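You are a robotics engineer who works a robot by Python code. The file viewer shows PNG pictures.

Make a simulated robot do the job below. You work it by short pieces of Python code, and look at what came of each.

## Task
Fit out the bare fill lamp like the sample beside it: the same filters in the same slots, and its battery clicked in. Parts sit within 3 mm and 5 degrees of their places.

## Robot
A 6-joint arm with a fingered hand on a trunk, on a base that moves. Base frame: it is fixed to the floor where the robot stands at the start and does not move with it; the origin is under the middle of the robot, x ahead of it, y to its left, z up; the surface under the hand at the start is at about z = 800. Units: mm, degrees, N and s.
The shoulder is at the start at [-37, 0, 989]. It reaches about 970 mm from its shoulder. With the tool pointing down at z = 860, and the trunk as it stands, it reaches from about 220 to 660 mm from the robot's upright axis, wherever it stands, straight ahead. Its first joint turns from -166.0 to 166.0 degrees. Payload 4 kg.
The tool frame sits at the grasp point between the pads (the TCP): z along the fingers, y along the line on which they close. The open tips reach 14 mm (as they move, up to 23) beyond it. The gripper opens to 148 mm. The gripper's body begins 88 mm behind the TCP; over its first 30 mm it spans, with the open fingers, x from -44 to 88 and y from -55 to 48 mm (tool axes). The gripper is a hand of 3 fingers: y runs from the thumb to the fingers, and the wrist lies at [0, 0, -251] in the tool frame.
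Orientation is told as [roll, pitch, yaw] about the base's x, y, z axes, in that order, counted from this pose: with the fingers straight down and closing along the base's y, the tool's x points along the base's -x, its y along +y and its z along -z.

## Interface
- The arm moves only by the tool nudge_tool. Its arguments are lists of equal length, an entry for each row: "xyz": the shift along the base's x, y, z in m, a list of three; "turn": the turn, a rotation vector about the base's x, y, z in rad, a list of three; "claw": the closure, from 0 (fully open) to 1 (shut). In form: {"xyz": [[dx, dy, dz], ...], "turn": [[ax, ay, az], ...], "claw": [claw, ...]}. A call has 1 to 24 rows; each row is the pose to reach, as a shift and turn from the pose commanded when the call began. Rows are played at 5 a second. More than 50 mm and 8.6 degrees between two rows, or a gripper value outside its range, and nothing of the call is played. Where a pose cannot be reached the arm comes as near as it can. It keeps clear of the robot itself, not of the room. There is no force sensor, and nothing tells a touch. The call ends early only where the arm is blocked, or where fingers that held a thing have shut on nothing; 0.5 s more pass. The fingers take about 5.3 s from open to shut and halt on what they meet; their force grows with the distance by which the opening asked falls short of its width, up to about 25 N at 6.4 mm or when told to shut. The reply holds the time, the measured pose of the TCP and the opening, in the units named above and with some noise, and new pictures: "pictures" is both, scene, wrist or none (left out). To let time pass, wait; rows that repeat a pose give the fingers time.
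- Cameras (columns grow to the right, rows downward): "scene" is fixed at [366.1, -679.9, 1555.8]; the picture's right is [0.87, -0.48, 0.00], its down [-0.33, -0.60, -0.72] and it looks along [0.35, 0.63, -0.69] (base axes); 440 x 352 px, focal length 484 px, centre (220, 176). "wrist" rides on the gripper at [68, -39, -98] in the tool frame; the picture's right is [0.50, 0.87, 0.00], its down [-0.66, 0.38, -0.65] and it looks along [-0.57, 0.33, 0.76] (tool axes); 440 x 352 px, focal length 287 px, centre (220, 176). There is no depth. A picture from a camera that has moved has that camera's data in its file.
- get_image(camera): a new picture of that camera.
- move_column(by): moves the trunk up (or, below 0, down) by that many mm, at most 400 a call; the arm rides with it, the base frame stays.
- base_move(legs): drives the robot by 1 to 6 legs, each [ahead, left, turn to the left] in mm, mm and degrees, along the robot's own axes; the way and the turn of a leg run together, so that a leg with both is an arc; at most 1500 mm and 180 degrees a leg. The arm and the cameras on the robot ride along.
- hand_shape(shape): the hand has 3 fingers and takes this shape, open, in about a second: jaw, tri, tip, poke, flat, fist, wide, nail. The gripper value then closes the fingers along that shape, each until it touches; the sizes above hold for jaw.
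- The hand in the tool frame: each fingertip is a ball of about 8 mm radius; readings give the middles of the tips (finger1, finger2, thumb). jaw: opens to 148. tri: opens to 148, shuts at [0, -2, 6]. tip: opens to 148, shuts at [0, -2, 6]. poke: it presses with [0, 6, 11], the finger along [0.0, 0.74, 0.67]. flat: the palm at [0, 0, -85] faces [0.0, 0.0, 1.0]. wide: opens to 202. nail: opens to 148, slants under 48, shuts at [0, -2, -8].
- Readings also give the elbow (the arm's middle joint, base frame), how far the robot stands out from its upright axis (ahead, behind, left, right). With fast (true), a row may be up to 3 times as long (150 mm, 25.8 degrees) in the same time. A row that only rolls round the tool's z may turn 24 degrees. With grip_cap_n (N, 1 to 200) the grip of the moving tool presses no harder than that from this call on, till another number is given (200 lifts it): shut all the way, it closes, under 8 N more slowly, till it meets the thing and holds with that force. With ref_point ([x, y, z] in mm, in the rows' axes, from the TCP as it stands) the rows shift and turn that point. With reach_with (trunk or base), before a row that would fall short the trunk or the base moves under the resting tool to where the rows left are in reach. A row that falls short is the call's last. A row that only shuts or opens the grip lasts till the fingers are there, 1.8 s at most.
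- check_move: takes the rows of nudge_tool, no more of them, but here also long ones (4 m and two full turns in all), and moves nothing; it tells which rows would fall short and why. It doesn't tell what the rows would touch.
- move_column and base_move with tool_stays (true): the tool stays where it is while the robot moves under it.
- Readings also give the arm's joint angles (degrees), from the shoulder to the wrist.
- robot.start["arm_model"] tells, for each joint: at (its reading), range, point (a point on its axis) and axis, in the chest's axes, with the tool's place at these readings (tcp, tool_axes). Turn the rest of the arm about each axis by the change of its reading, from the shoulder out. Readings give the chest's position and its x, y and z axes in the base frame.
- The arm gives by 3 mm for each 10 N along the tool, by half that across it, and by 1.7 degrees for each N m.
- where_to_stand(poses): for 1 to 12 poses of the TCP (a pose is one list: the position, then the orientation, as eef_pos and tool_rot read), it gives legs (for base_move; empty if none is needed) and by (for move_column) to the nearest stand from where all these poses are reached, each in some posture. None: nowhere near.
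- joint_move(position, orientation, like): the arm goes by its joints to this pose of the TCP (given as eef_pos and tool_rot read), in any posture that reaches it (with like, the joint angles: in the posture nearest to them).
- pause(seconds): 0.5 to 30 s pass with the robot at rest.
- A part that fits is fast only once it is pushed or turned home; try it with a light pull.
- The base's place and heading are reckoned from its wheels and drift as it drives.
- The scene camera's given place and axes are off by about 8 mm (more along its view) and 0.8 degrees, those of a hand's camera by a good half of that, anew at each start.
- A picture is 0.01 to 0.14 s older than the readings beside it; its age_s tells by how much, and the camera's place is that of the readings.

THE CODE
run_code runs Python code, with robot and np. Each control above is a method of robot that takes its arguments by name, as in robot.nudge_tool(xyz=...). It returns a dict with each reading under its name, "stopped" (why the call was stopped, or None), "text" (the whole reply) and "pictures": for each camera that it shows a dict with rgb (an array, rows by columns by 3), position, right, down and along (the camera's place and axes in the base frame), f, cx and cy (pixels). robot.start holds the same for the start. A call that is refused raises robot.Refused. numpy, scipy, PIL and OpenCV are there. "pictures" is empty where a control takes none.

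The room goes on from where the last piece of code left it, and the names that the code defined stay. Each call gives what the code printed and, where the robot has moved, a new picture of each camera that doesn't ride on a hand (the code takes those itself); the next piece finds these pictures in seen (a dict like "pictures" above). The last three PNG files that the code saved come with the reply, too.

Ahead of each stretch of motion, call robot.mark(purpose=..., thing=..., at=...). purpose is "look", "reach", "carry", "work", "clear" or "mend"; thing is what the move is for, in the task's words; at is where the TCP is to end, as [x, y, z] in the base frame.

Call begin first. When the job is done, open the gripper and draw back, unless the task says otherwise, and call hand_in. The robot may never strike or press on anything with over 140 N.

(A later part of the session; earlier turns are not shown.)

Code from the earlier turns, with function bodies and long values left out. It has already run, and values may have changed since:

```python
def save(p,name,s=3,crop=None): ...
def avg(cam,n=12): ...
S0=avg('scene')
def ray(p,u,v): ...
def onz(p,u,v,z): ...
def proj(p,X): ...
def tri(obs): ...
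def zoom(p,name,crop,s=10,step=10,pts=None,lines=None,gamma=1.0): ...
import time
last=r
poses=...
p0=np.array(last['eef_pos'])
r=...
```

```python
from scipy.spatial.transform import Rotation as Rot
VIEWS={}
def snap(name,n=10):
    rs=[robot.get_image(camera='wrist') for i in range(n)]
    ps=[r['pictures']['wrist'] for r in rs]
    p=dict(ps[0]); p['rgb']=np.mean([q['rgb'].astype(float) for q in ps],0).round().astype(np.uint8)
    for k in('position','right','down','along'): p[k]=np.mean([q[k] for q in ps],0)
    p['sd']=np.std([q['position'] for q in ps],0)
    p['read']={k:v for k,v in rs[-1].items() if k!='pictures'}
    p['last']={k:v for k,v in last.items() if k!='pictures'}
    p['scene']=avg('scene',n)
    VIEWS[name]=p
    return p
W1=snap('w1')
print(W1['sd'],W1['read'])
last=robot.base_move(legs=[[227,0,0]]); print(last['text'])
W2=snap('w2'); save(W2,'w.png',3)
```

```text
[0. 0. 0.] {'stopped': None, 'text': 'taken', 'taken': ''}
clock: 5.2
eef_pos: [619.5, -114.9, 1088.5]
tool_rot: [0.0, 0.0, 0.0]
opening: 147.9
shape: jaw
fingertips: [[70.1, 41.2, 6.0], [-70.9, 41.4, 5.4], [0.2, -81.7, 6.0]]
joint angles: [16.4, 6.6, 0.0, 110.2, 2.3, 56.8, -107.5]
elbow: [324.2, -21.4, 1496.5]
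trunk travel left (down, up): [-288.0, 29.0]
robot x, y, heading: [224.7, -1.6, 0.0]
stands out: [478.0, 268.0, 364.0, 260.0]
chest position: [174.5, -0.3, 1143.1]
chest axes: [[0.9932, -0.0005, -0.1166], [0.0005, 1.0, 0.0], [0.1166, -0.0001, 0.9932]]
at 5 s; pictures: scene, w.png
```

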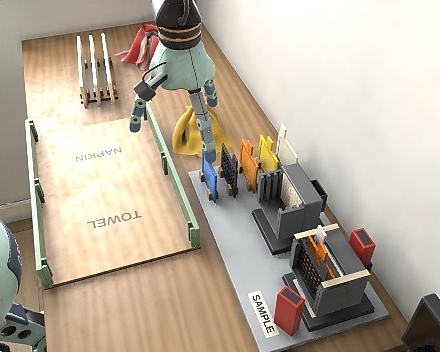

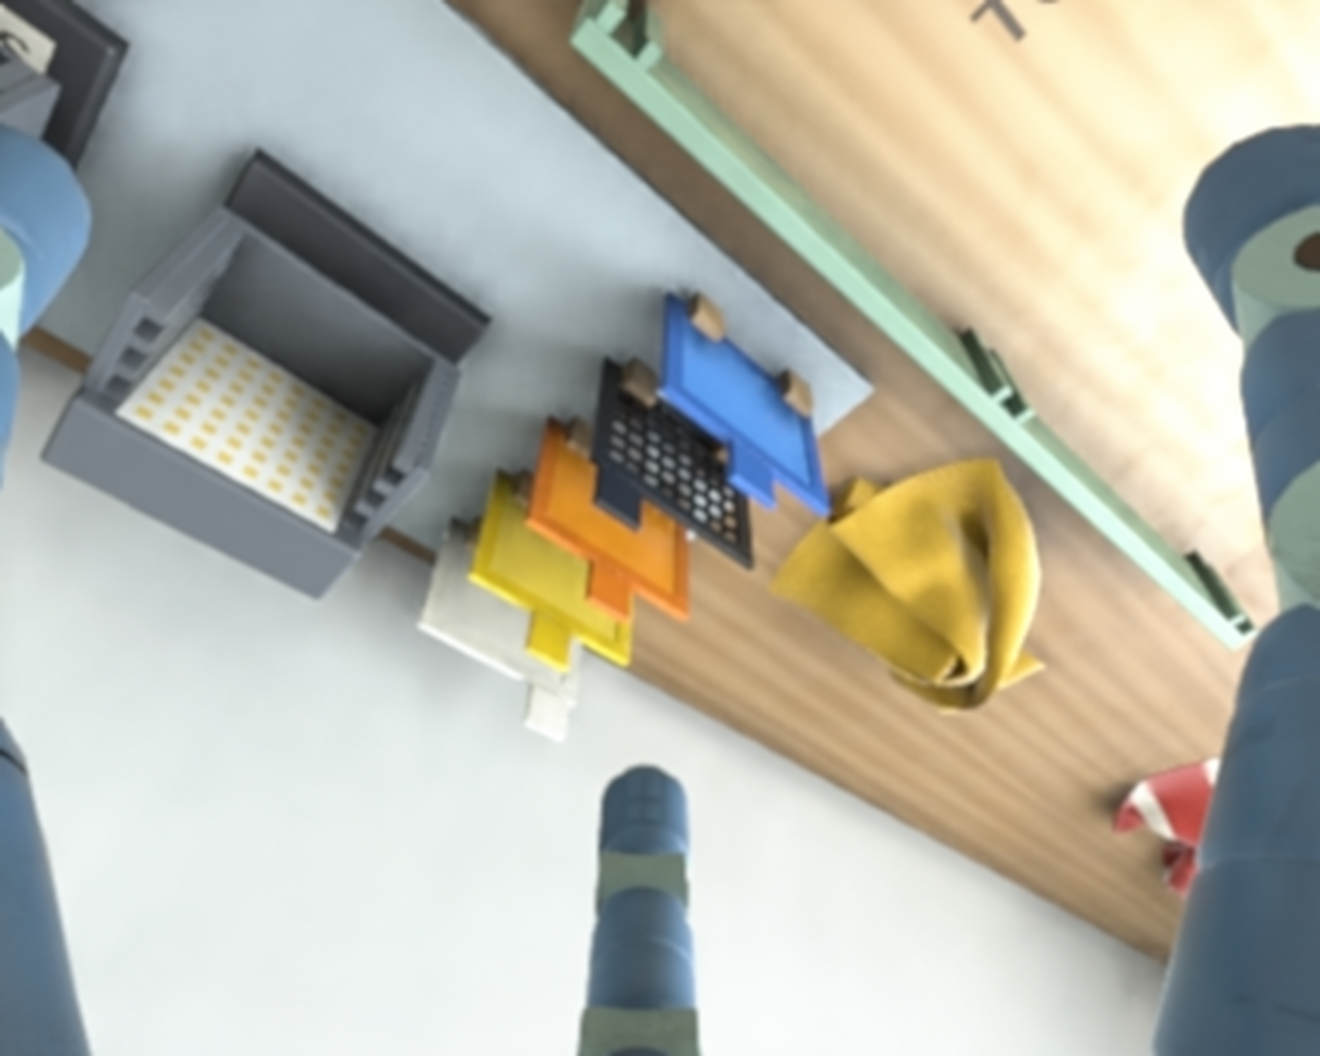

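```python
R0=np.diag([-1.,1,-1])
def Rrpy(rpy): return Rot.from_euler('xyz',rpy,degrees=True)
CMD=dict(p=np.array(last['eef_pos'],float),R=Rrpy(last['tool_rot']),c=0.0)
def rows(wps,v=30,w=7.5,ease=True):
    # wps: list of (pos,rpy or Rotation,claw); piecewise linear, resampled by cost
    K=[(CMD['p'],CMD['R'],CMD['c'])]
    for p,r,c in wps:
        K.append((np.array(p,float) if p is not None else K[-1][0],(r if isinstance(r,Rot) else Rrpy(r)) if r is not None else K[-1][1],K[-1][2] if c is None else c))
    cost=[max(np.linalg.norm(b[0]-a[0])/v,np.degrees((b[1]*a[1].inv()).magnitude())/w,1e-3) for a,b in zip(K,K[1:])]
    T=np.concatenate([[0],np.cumsum(cost)])
    n=int(np.ceil(T[-1]-1e-6))
    if ease and n>=3:
        n+=1; wt=np.ones(n); wt[0]=wt[-1]=0.5
    else: wt=np.ones(max(n,1))
    ts=np.cumsum(wt)/wt.sum()*T[-1]
    out=[]
    for t in ts:
        i=min(np.searchsorted(T,t-1e-9)-1,len(cost)-1); i=max(i,0); s=min(1,(t-T[i])/cost[i]); a,b=K[i],K[i+1]
        out.append((a[0]+s*(b[0]-a[0]),Rot.from_rotvec(s*(b[1]*a[1].inv()).as_rotvec())*a[1],a[2]+s*(b[2]-a[2])))
    return out
def args(out):
    return dict(xyz=[[float(x) for x in (p-CMD['p'])/1000] for p,r,c in out],turn=[[float(x) for x in (r*CMD['R'].inv()).as_rotvec()] for p,r,c in out],claw=[float(np.clip(c,0,1)) for p,r,c in out])
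def brief(r): print({k:r.get(k) for k in('stopped','clock','eef_pos','tool_rot','opening','fingertips','joint angles','chest position')})
def go(wps,v=30,w=7.5,ease=True,**kw):
    global last
    out=rows(wps,v,w,ease); assert len(out)<=24,len(out)
    a=args(out); ch=robot.check_move(**a)
    assert 'every row' in ch['text'],ch['text']
    last=robot.nudge_tool(**a,**kw)
    CMD['p'],CMD['R'],CMD['c']=out[-1]
    brief(last); print('cmd',CMD['p'],CMD['R'].as_euler('xyz',degrees=True),round(CMD['c'],3),'rows',len(out))
    if last['stopped']: print(last['text'])
    return last
go([([680,-92,1045],[0,0,-50],0.25)])
W3=snap('w3'); save(W3,'w.png',3)
```

```text
{'stopped': None, 'clock': 7.3, 'eef_pos': [681.6, -94.3, 1043.6], 'tool_rot': [-0.2, 0.2, -50.3], 'opening': 99.0, 'fingertips': [[43.5, 26.3, 6.2], [-44.2, 25.8, 7.1], [0.0, -56.0, 7.1]], 'joint angles': [11.5, 17.0, 0.0, 102.4, 1.6, 54.2, -52.2], 'chest position': [175.8, -0.7, 1143.7]}
cmd [ 680.  -92. 1045.] [  0.   0. -50.] 0.25 rows 8
at 8 s; pictures: scene, w.png
```

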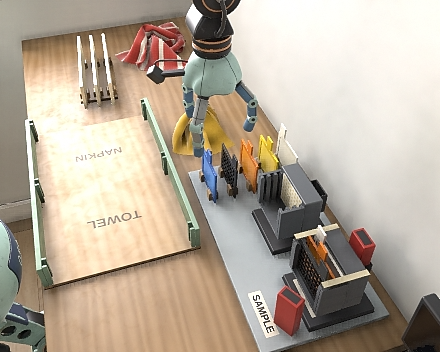

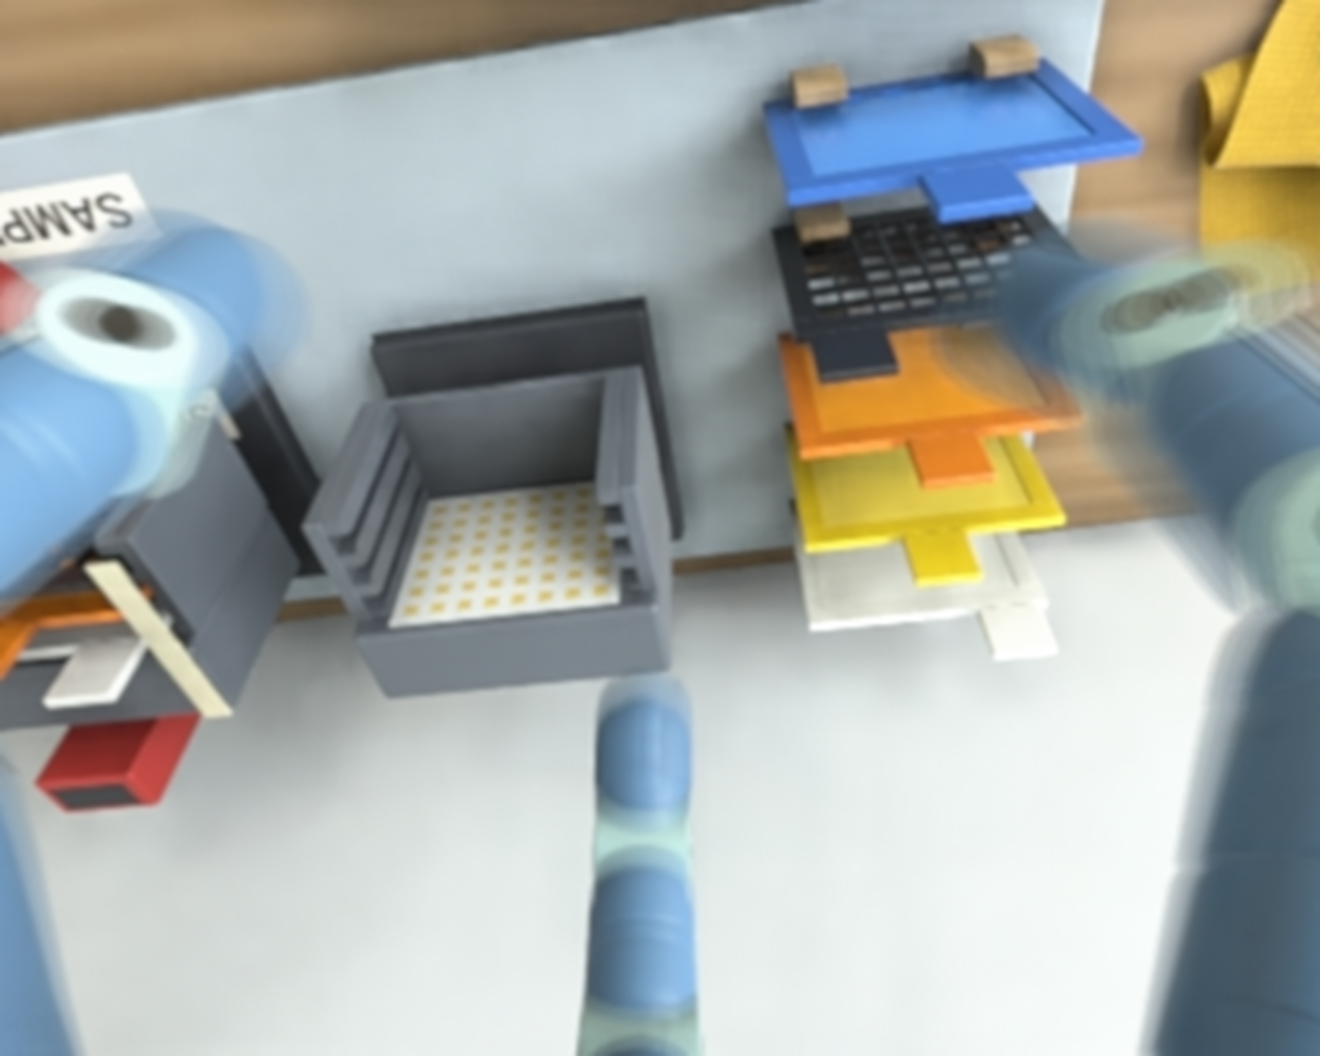

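```python
old=W3
W3=snap('w3'); save(W3,'w.png',3); print(old['sd'],W3['sd'],old['position'],W3['position'])
zoom(W3['scene'],'a.png',(135,0,305,200),6)
print(last['text'])
```

```text
[0.  0.1 0. ] [0. 0. 0.] [ 607.9  -65.9 1143.9] [ 607.8  -65.9 1143.9]
clock: 7.3
eef_pos: [681.6, -94.3, 1043.6]
tool_rot: [-0.2, 0.2, -50.3]
opening: 99.0
shape: jaw
fingertips: [[43.5, 26.3, 6.2], [-44.2, 25.8, 7.1], [0.0, -56.0, 7.1]]
joint angles: [11.5, 17.0, 0.0, 102.4, 1.6, 54.2, -52.2]
elbow: [386.7, -33.3, 1464.7]
joints allow a turn about the tool's z of: [220.0, -120.0]
trunk travel left (down, up): [-288.0, 29.0]
robot x, y, heading: [224.9, -1.5, 0.0]
stands out: [533.0, 267.0, 364.0, 260.0]
chest position: [175.8, -0.7, 1143.7]
chest axes: [[0.9931, -0.0005, -0.1169], [0.0005, 1.0, 0.0], [0.1169, -0.0001, 0.9931]]
at 8 s; pictures: w.png, a.png
```

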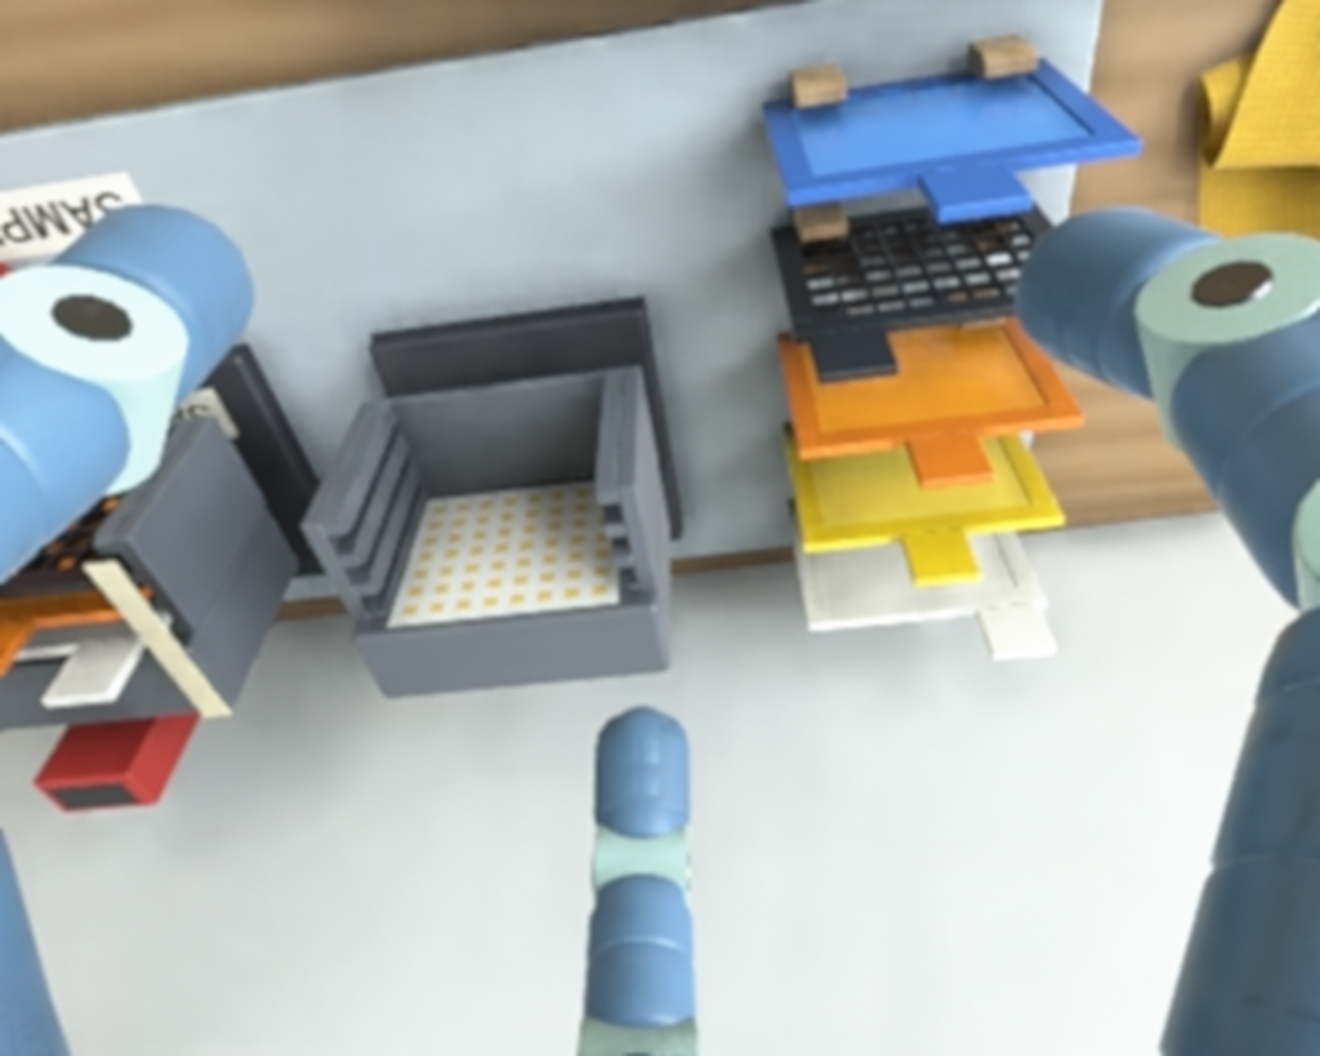

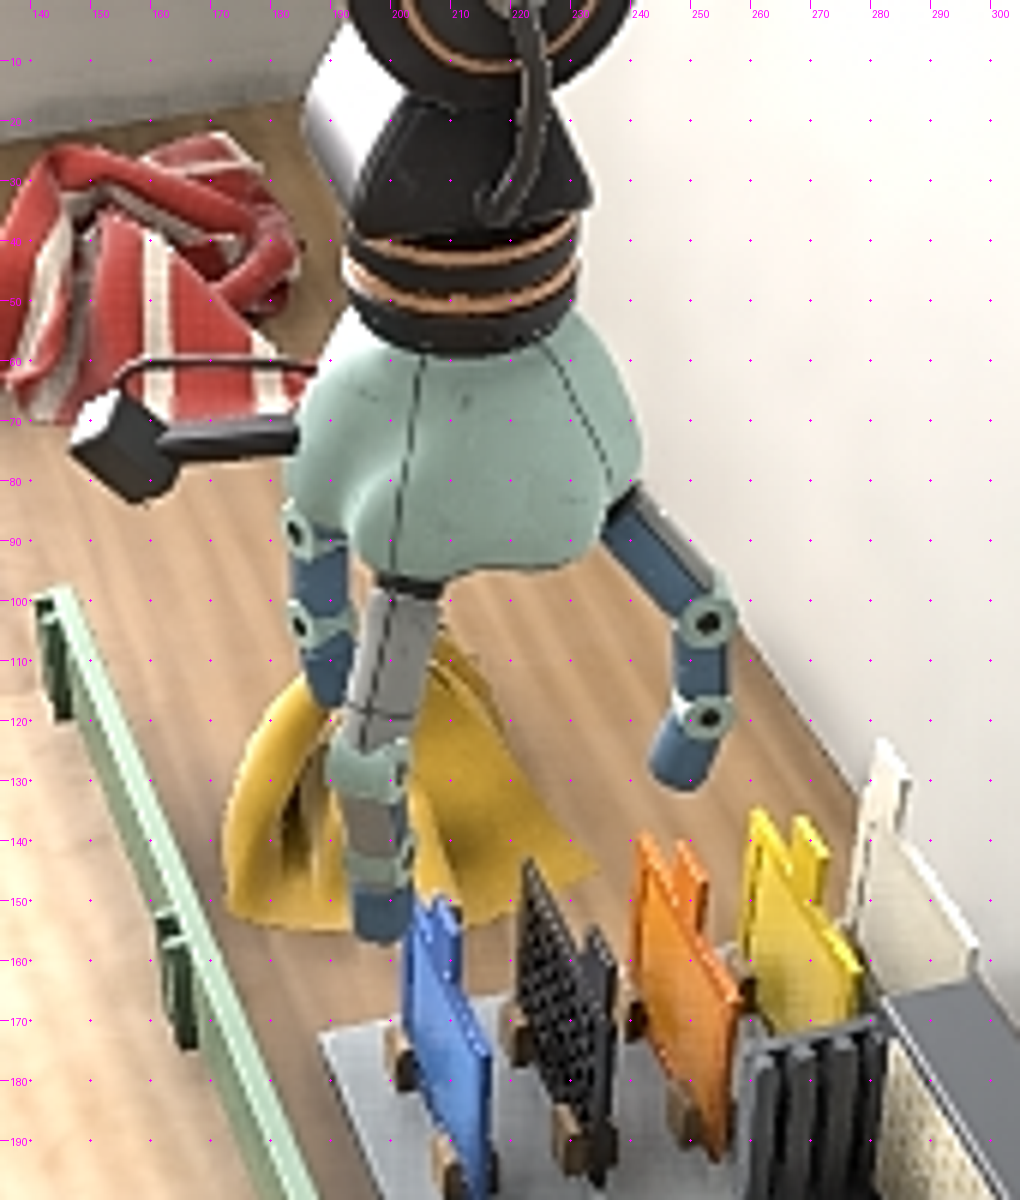

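```python
def settle(t=1.5): time.sleep(t)
CMD['p']=CMD['p']+np.array([1.6,-2.3,-1.4])
go([([733,-66,990],[0,0,-101],0.5)])
settle()
W4=snap('w4'); save(W4,'w.png',3); print(W4['sd'])
```

```text
{'stopped': None, 'clock': 9.6, 'eef_pos': [734.1, -64.0, 991.9], 'tool_rot': [0.0, -0.1, -101.1], 'opening': 65.4, 'fingertips': [[33.3, 18.9, 4.6], [-33.2, 18.9, 4.9], [0.8, -40.6, 4.7]], 'joint angles': [7.0, 27.3, 0.0, 95.1, 0.9, 51.0, 3.5], 'chest position': [175.7, -0.8, 1143.7]}
cmd [733. -66. 990.] [   0.    0. -101.] 0.5 rows 8
[0. 0. 0.]
at 10 s; pictures: scene, w.png
```

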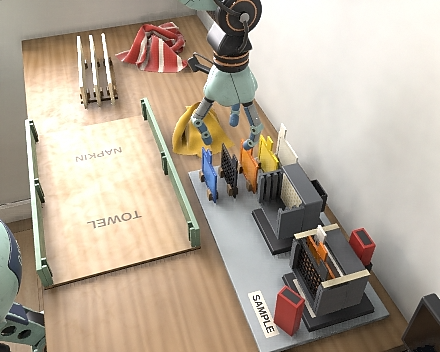

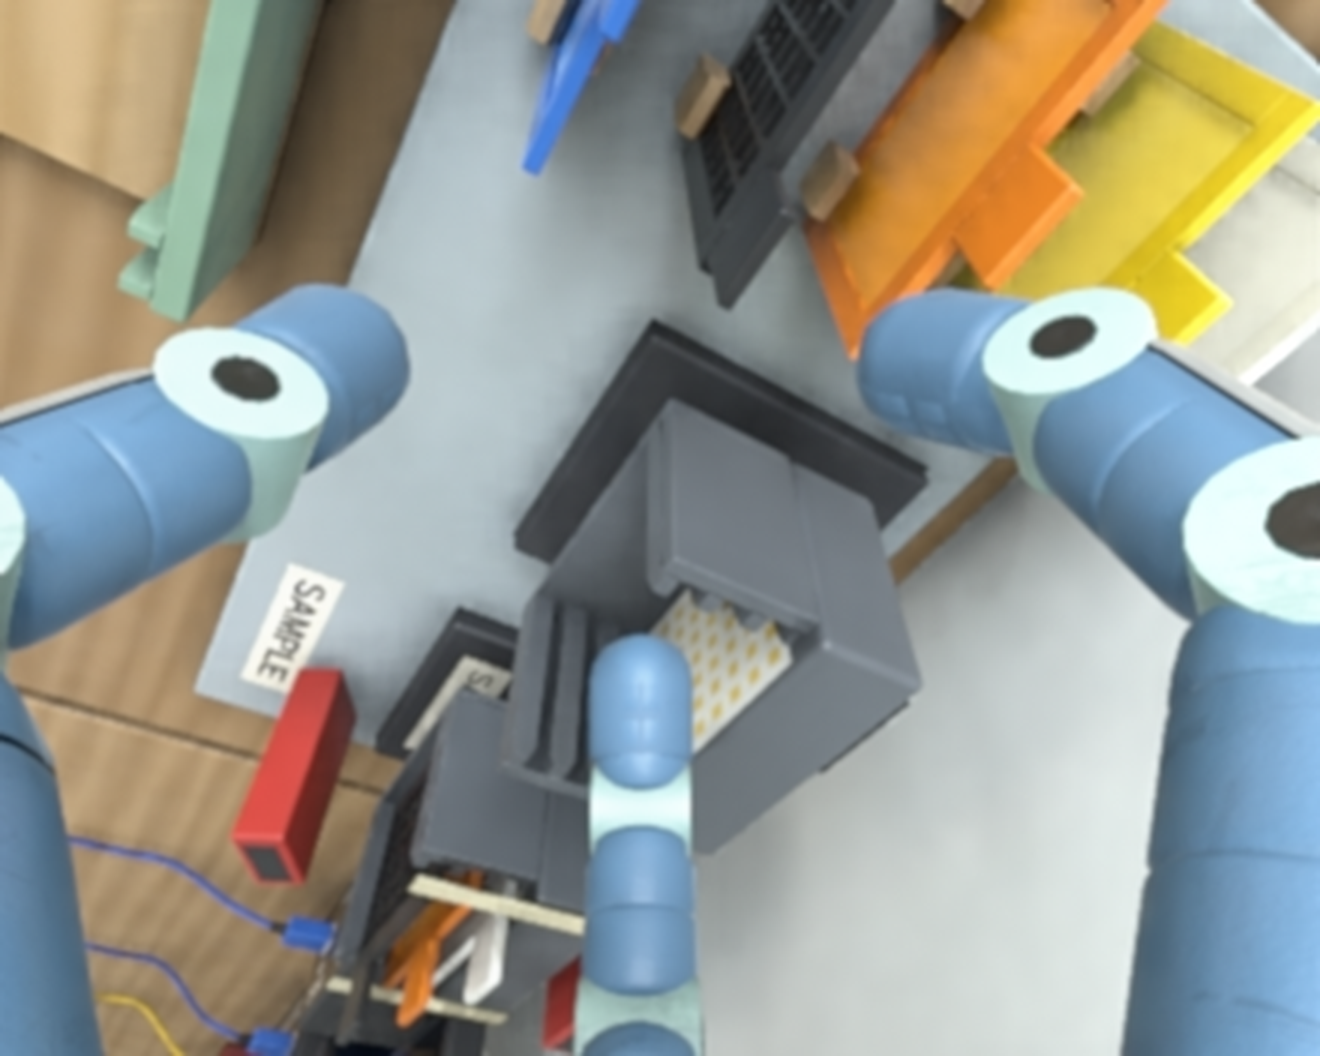

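```python
zoom(W4,'a.png',(160,100,315,290),7,gamma=0.7)
zoom(W3,'b.png',(95,92,235,238),9,gamma=0.7)
zoom(W2,'c.png',(8,44,170,204),8,gamma=0.7)
```

```text
at 10 s; pictures: a.png, b.png, c.png
```

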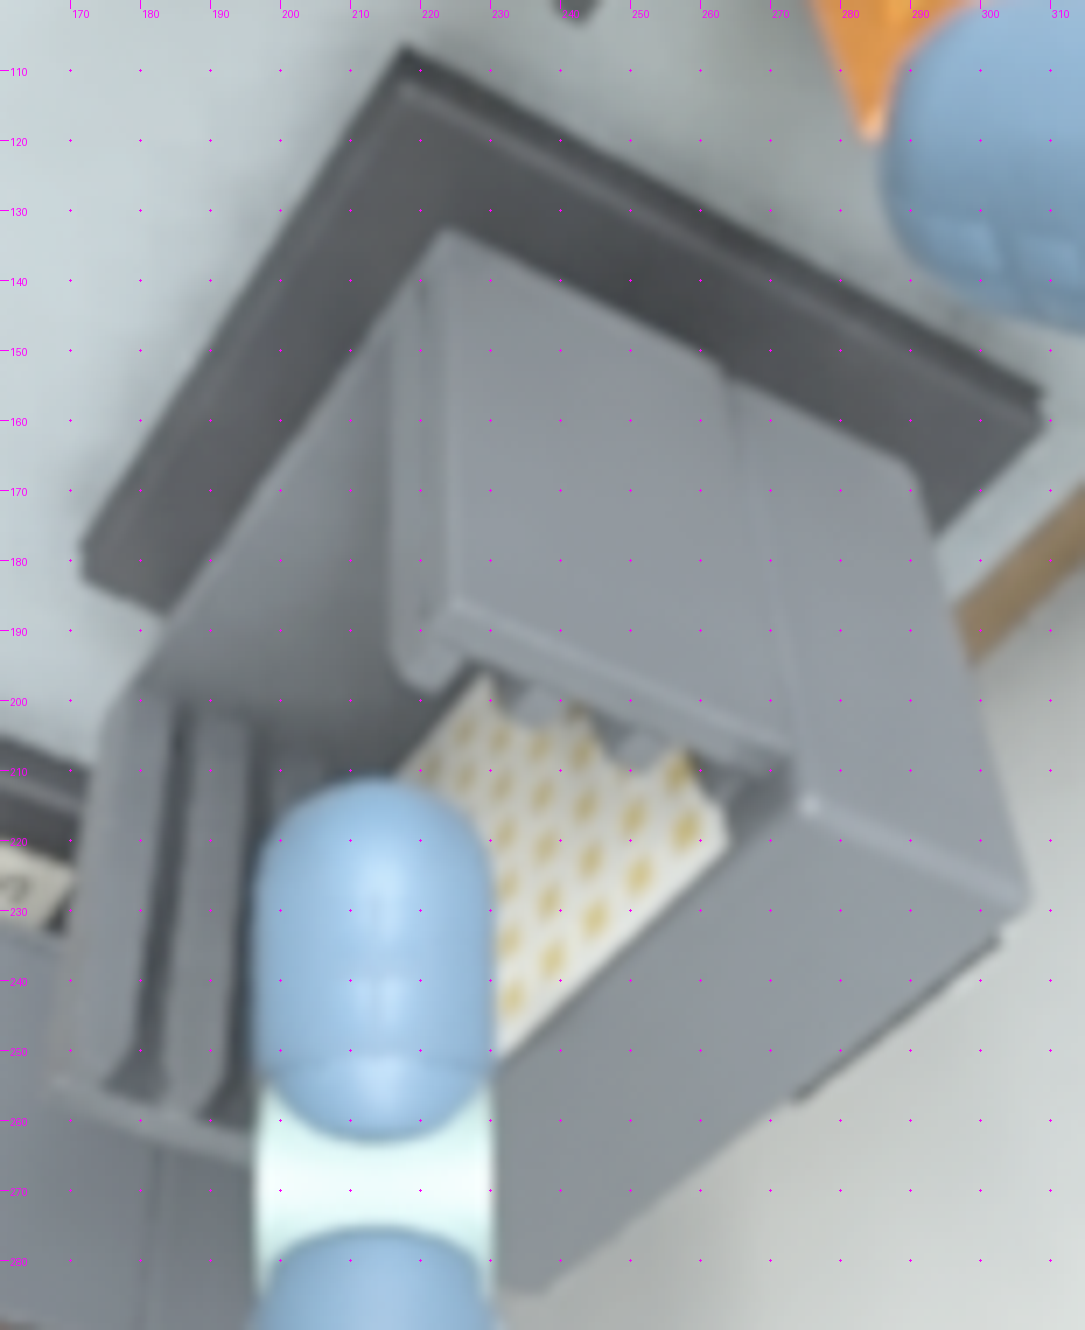

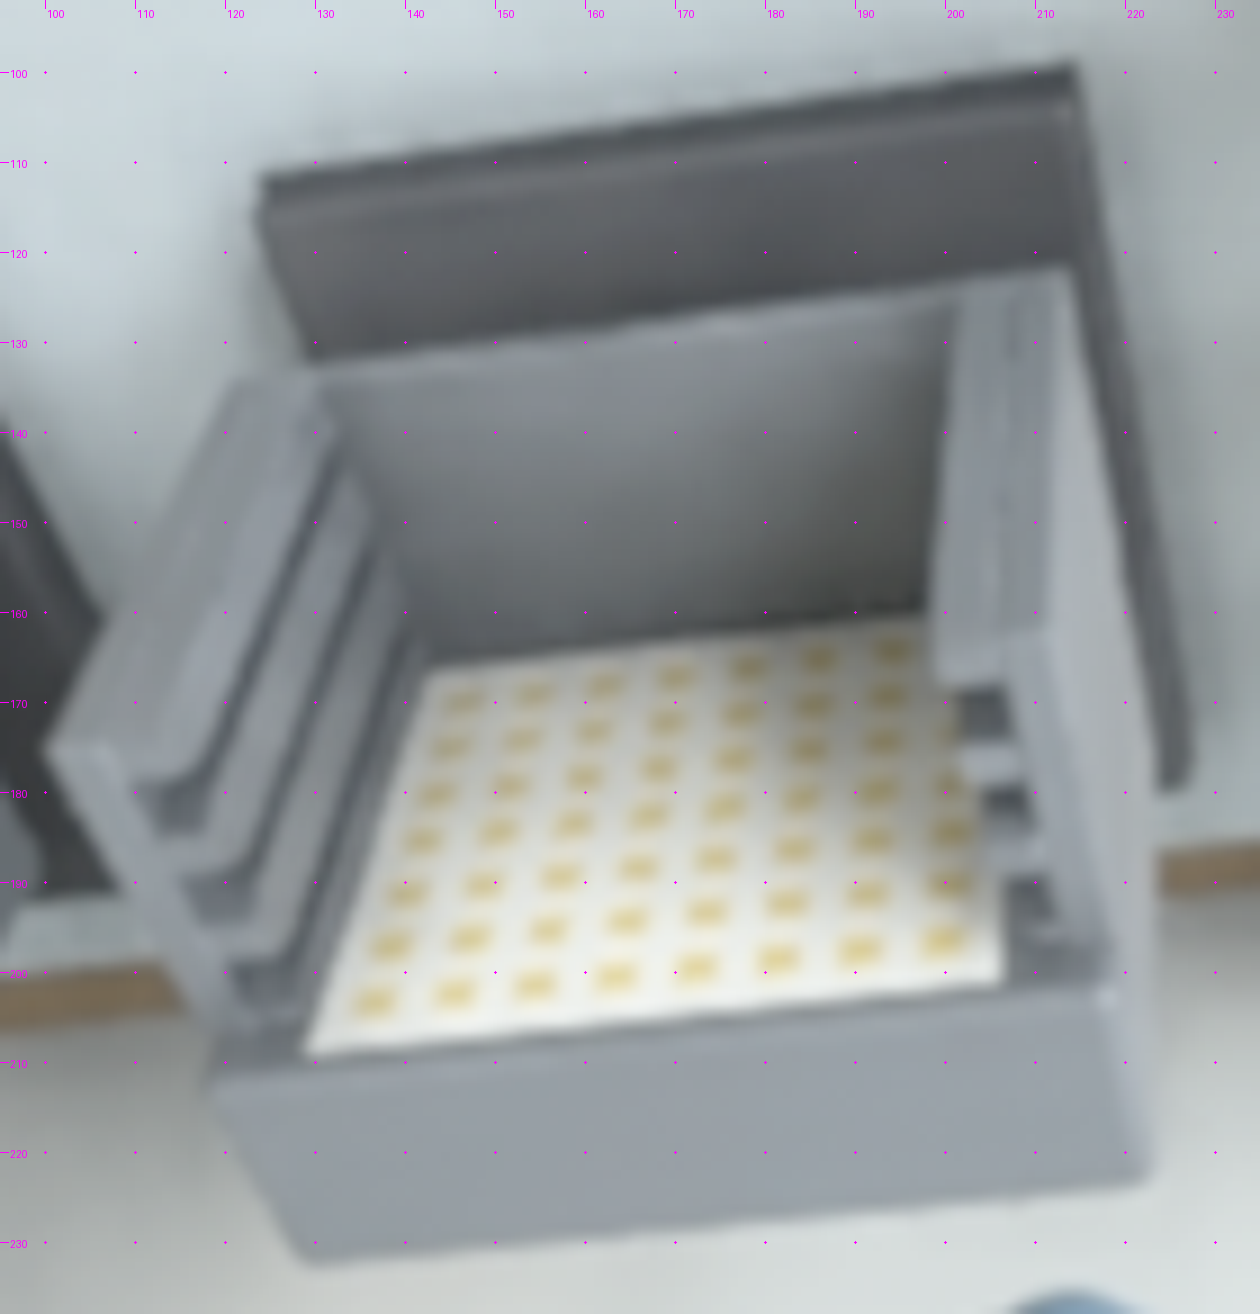

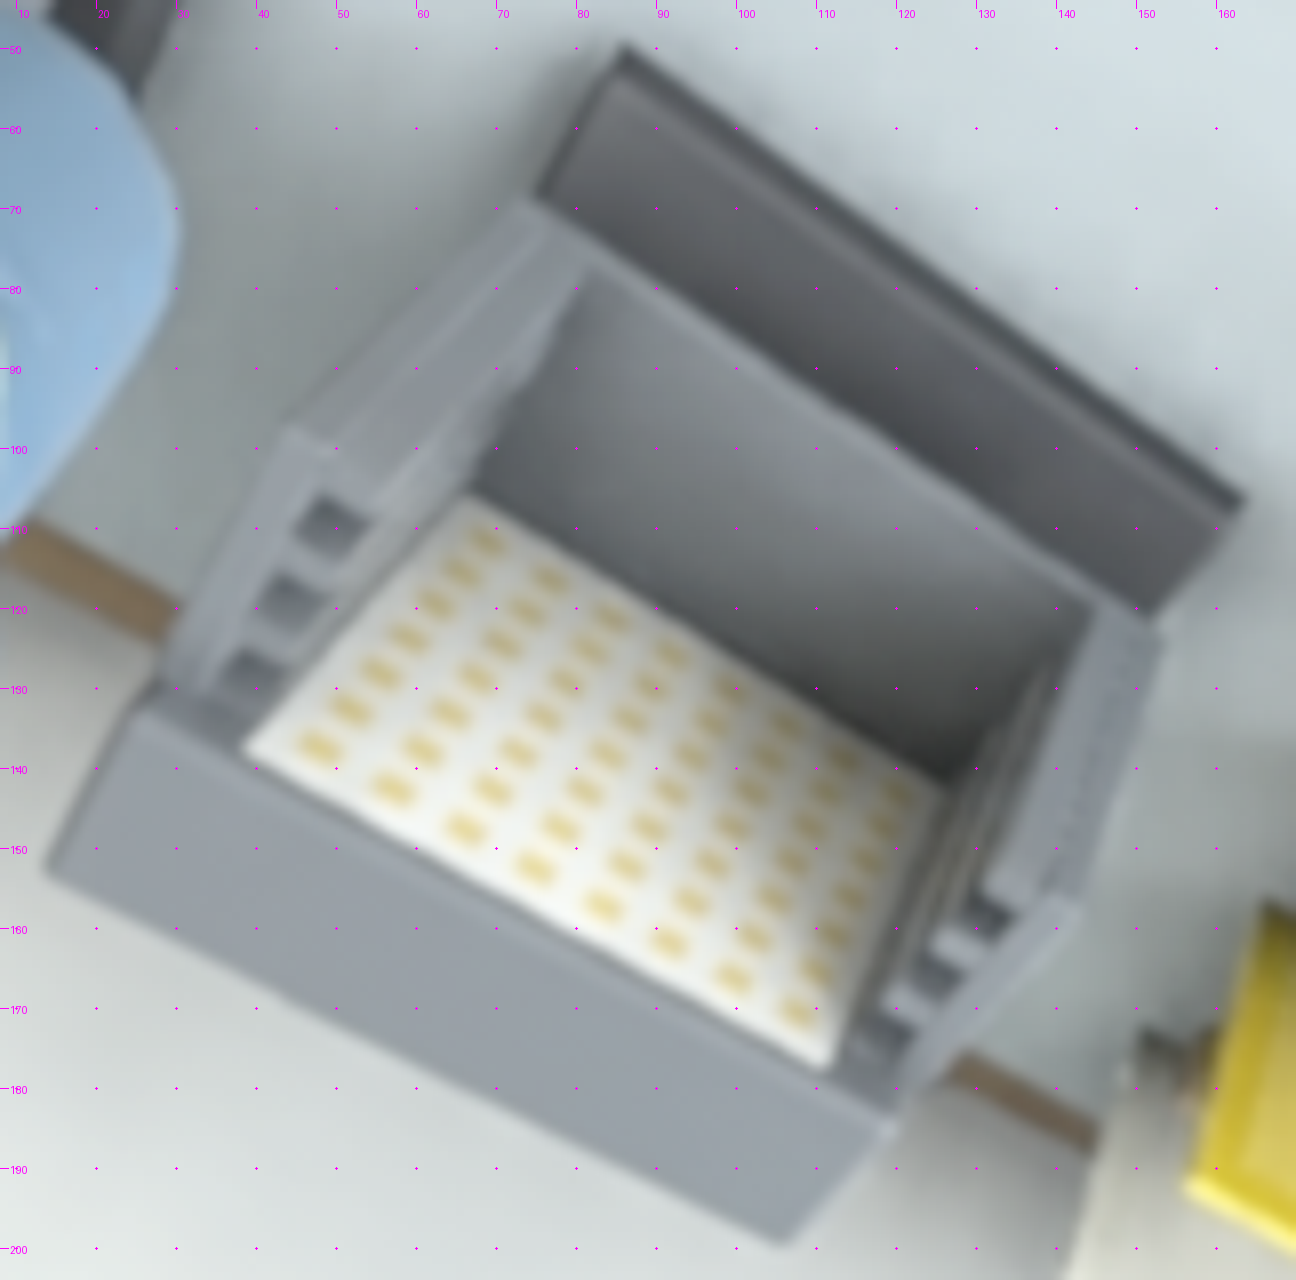

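```python
zoom(W4,'a.png',(165,0,440,135),5,gamma=0.8)
zoom(W3,'b.png',(245,5,390,228),6,gamma=0.8)
zoom(W2,'c.png',(132,88,298,254),8,gamma=0.8)
```

```text
at 10 s; pictures: a.png, b.png, c.png
```

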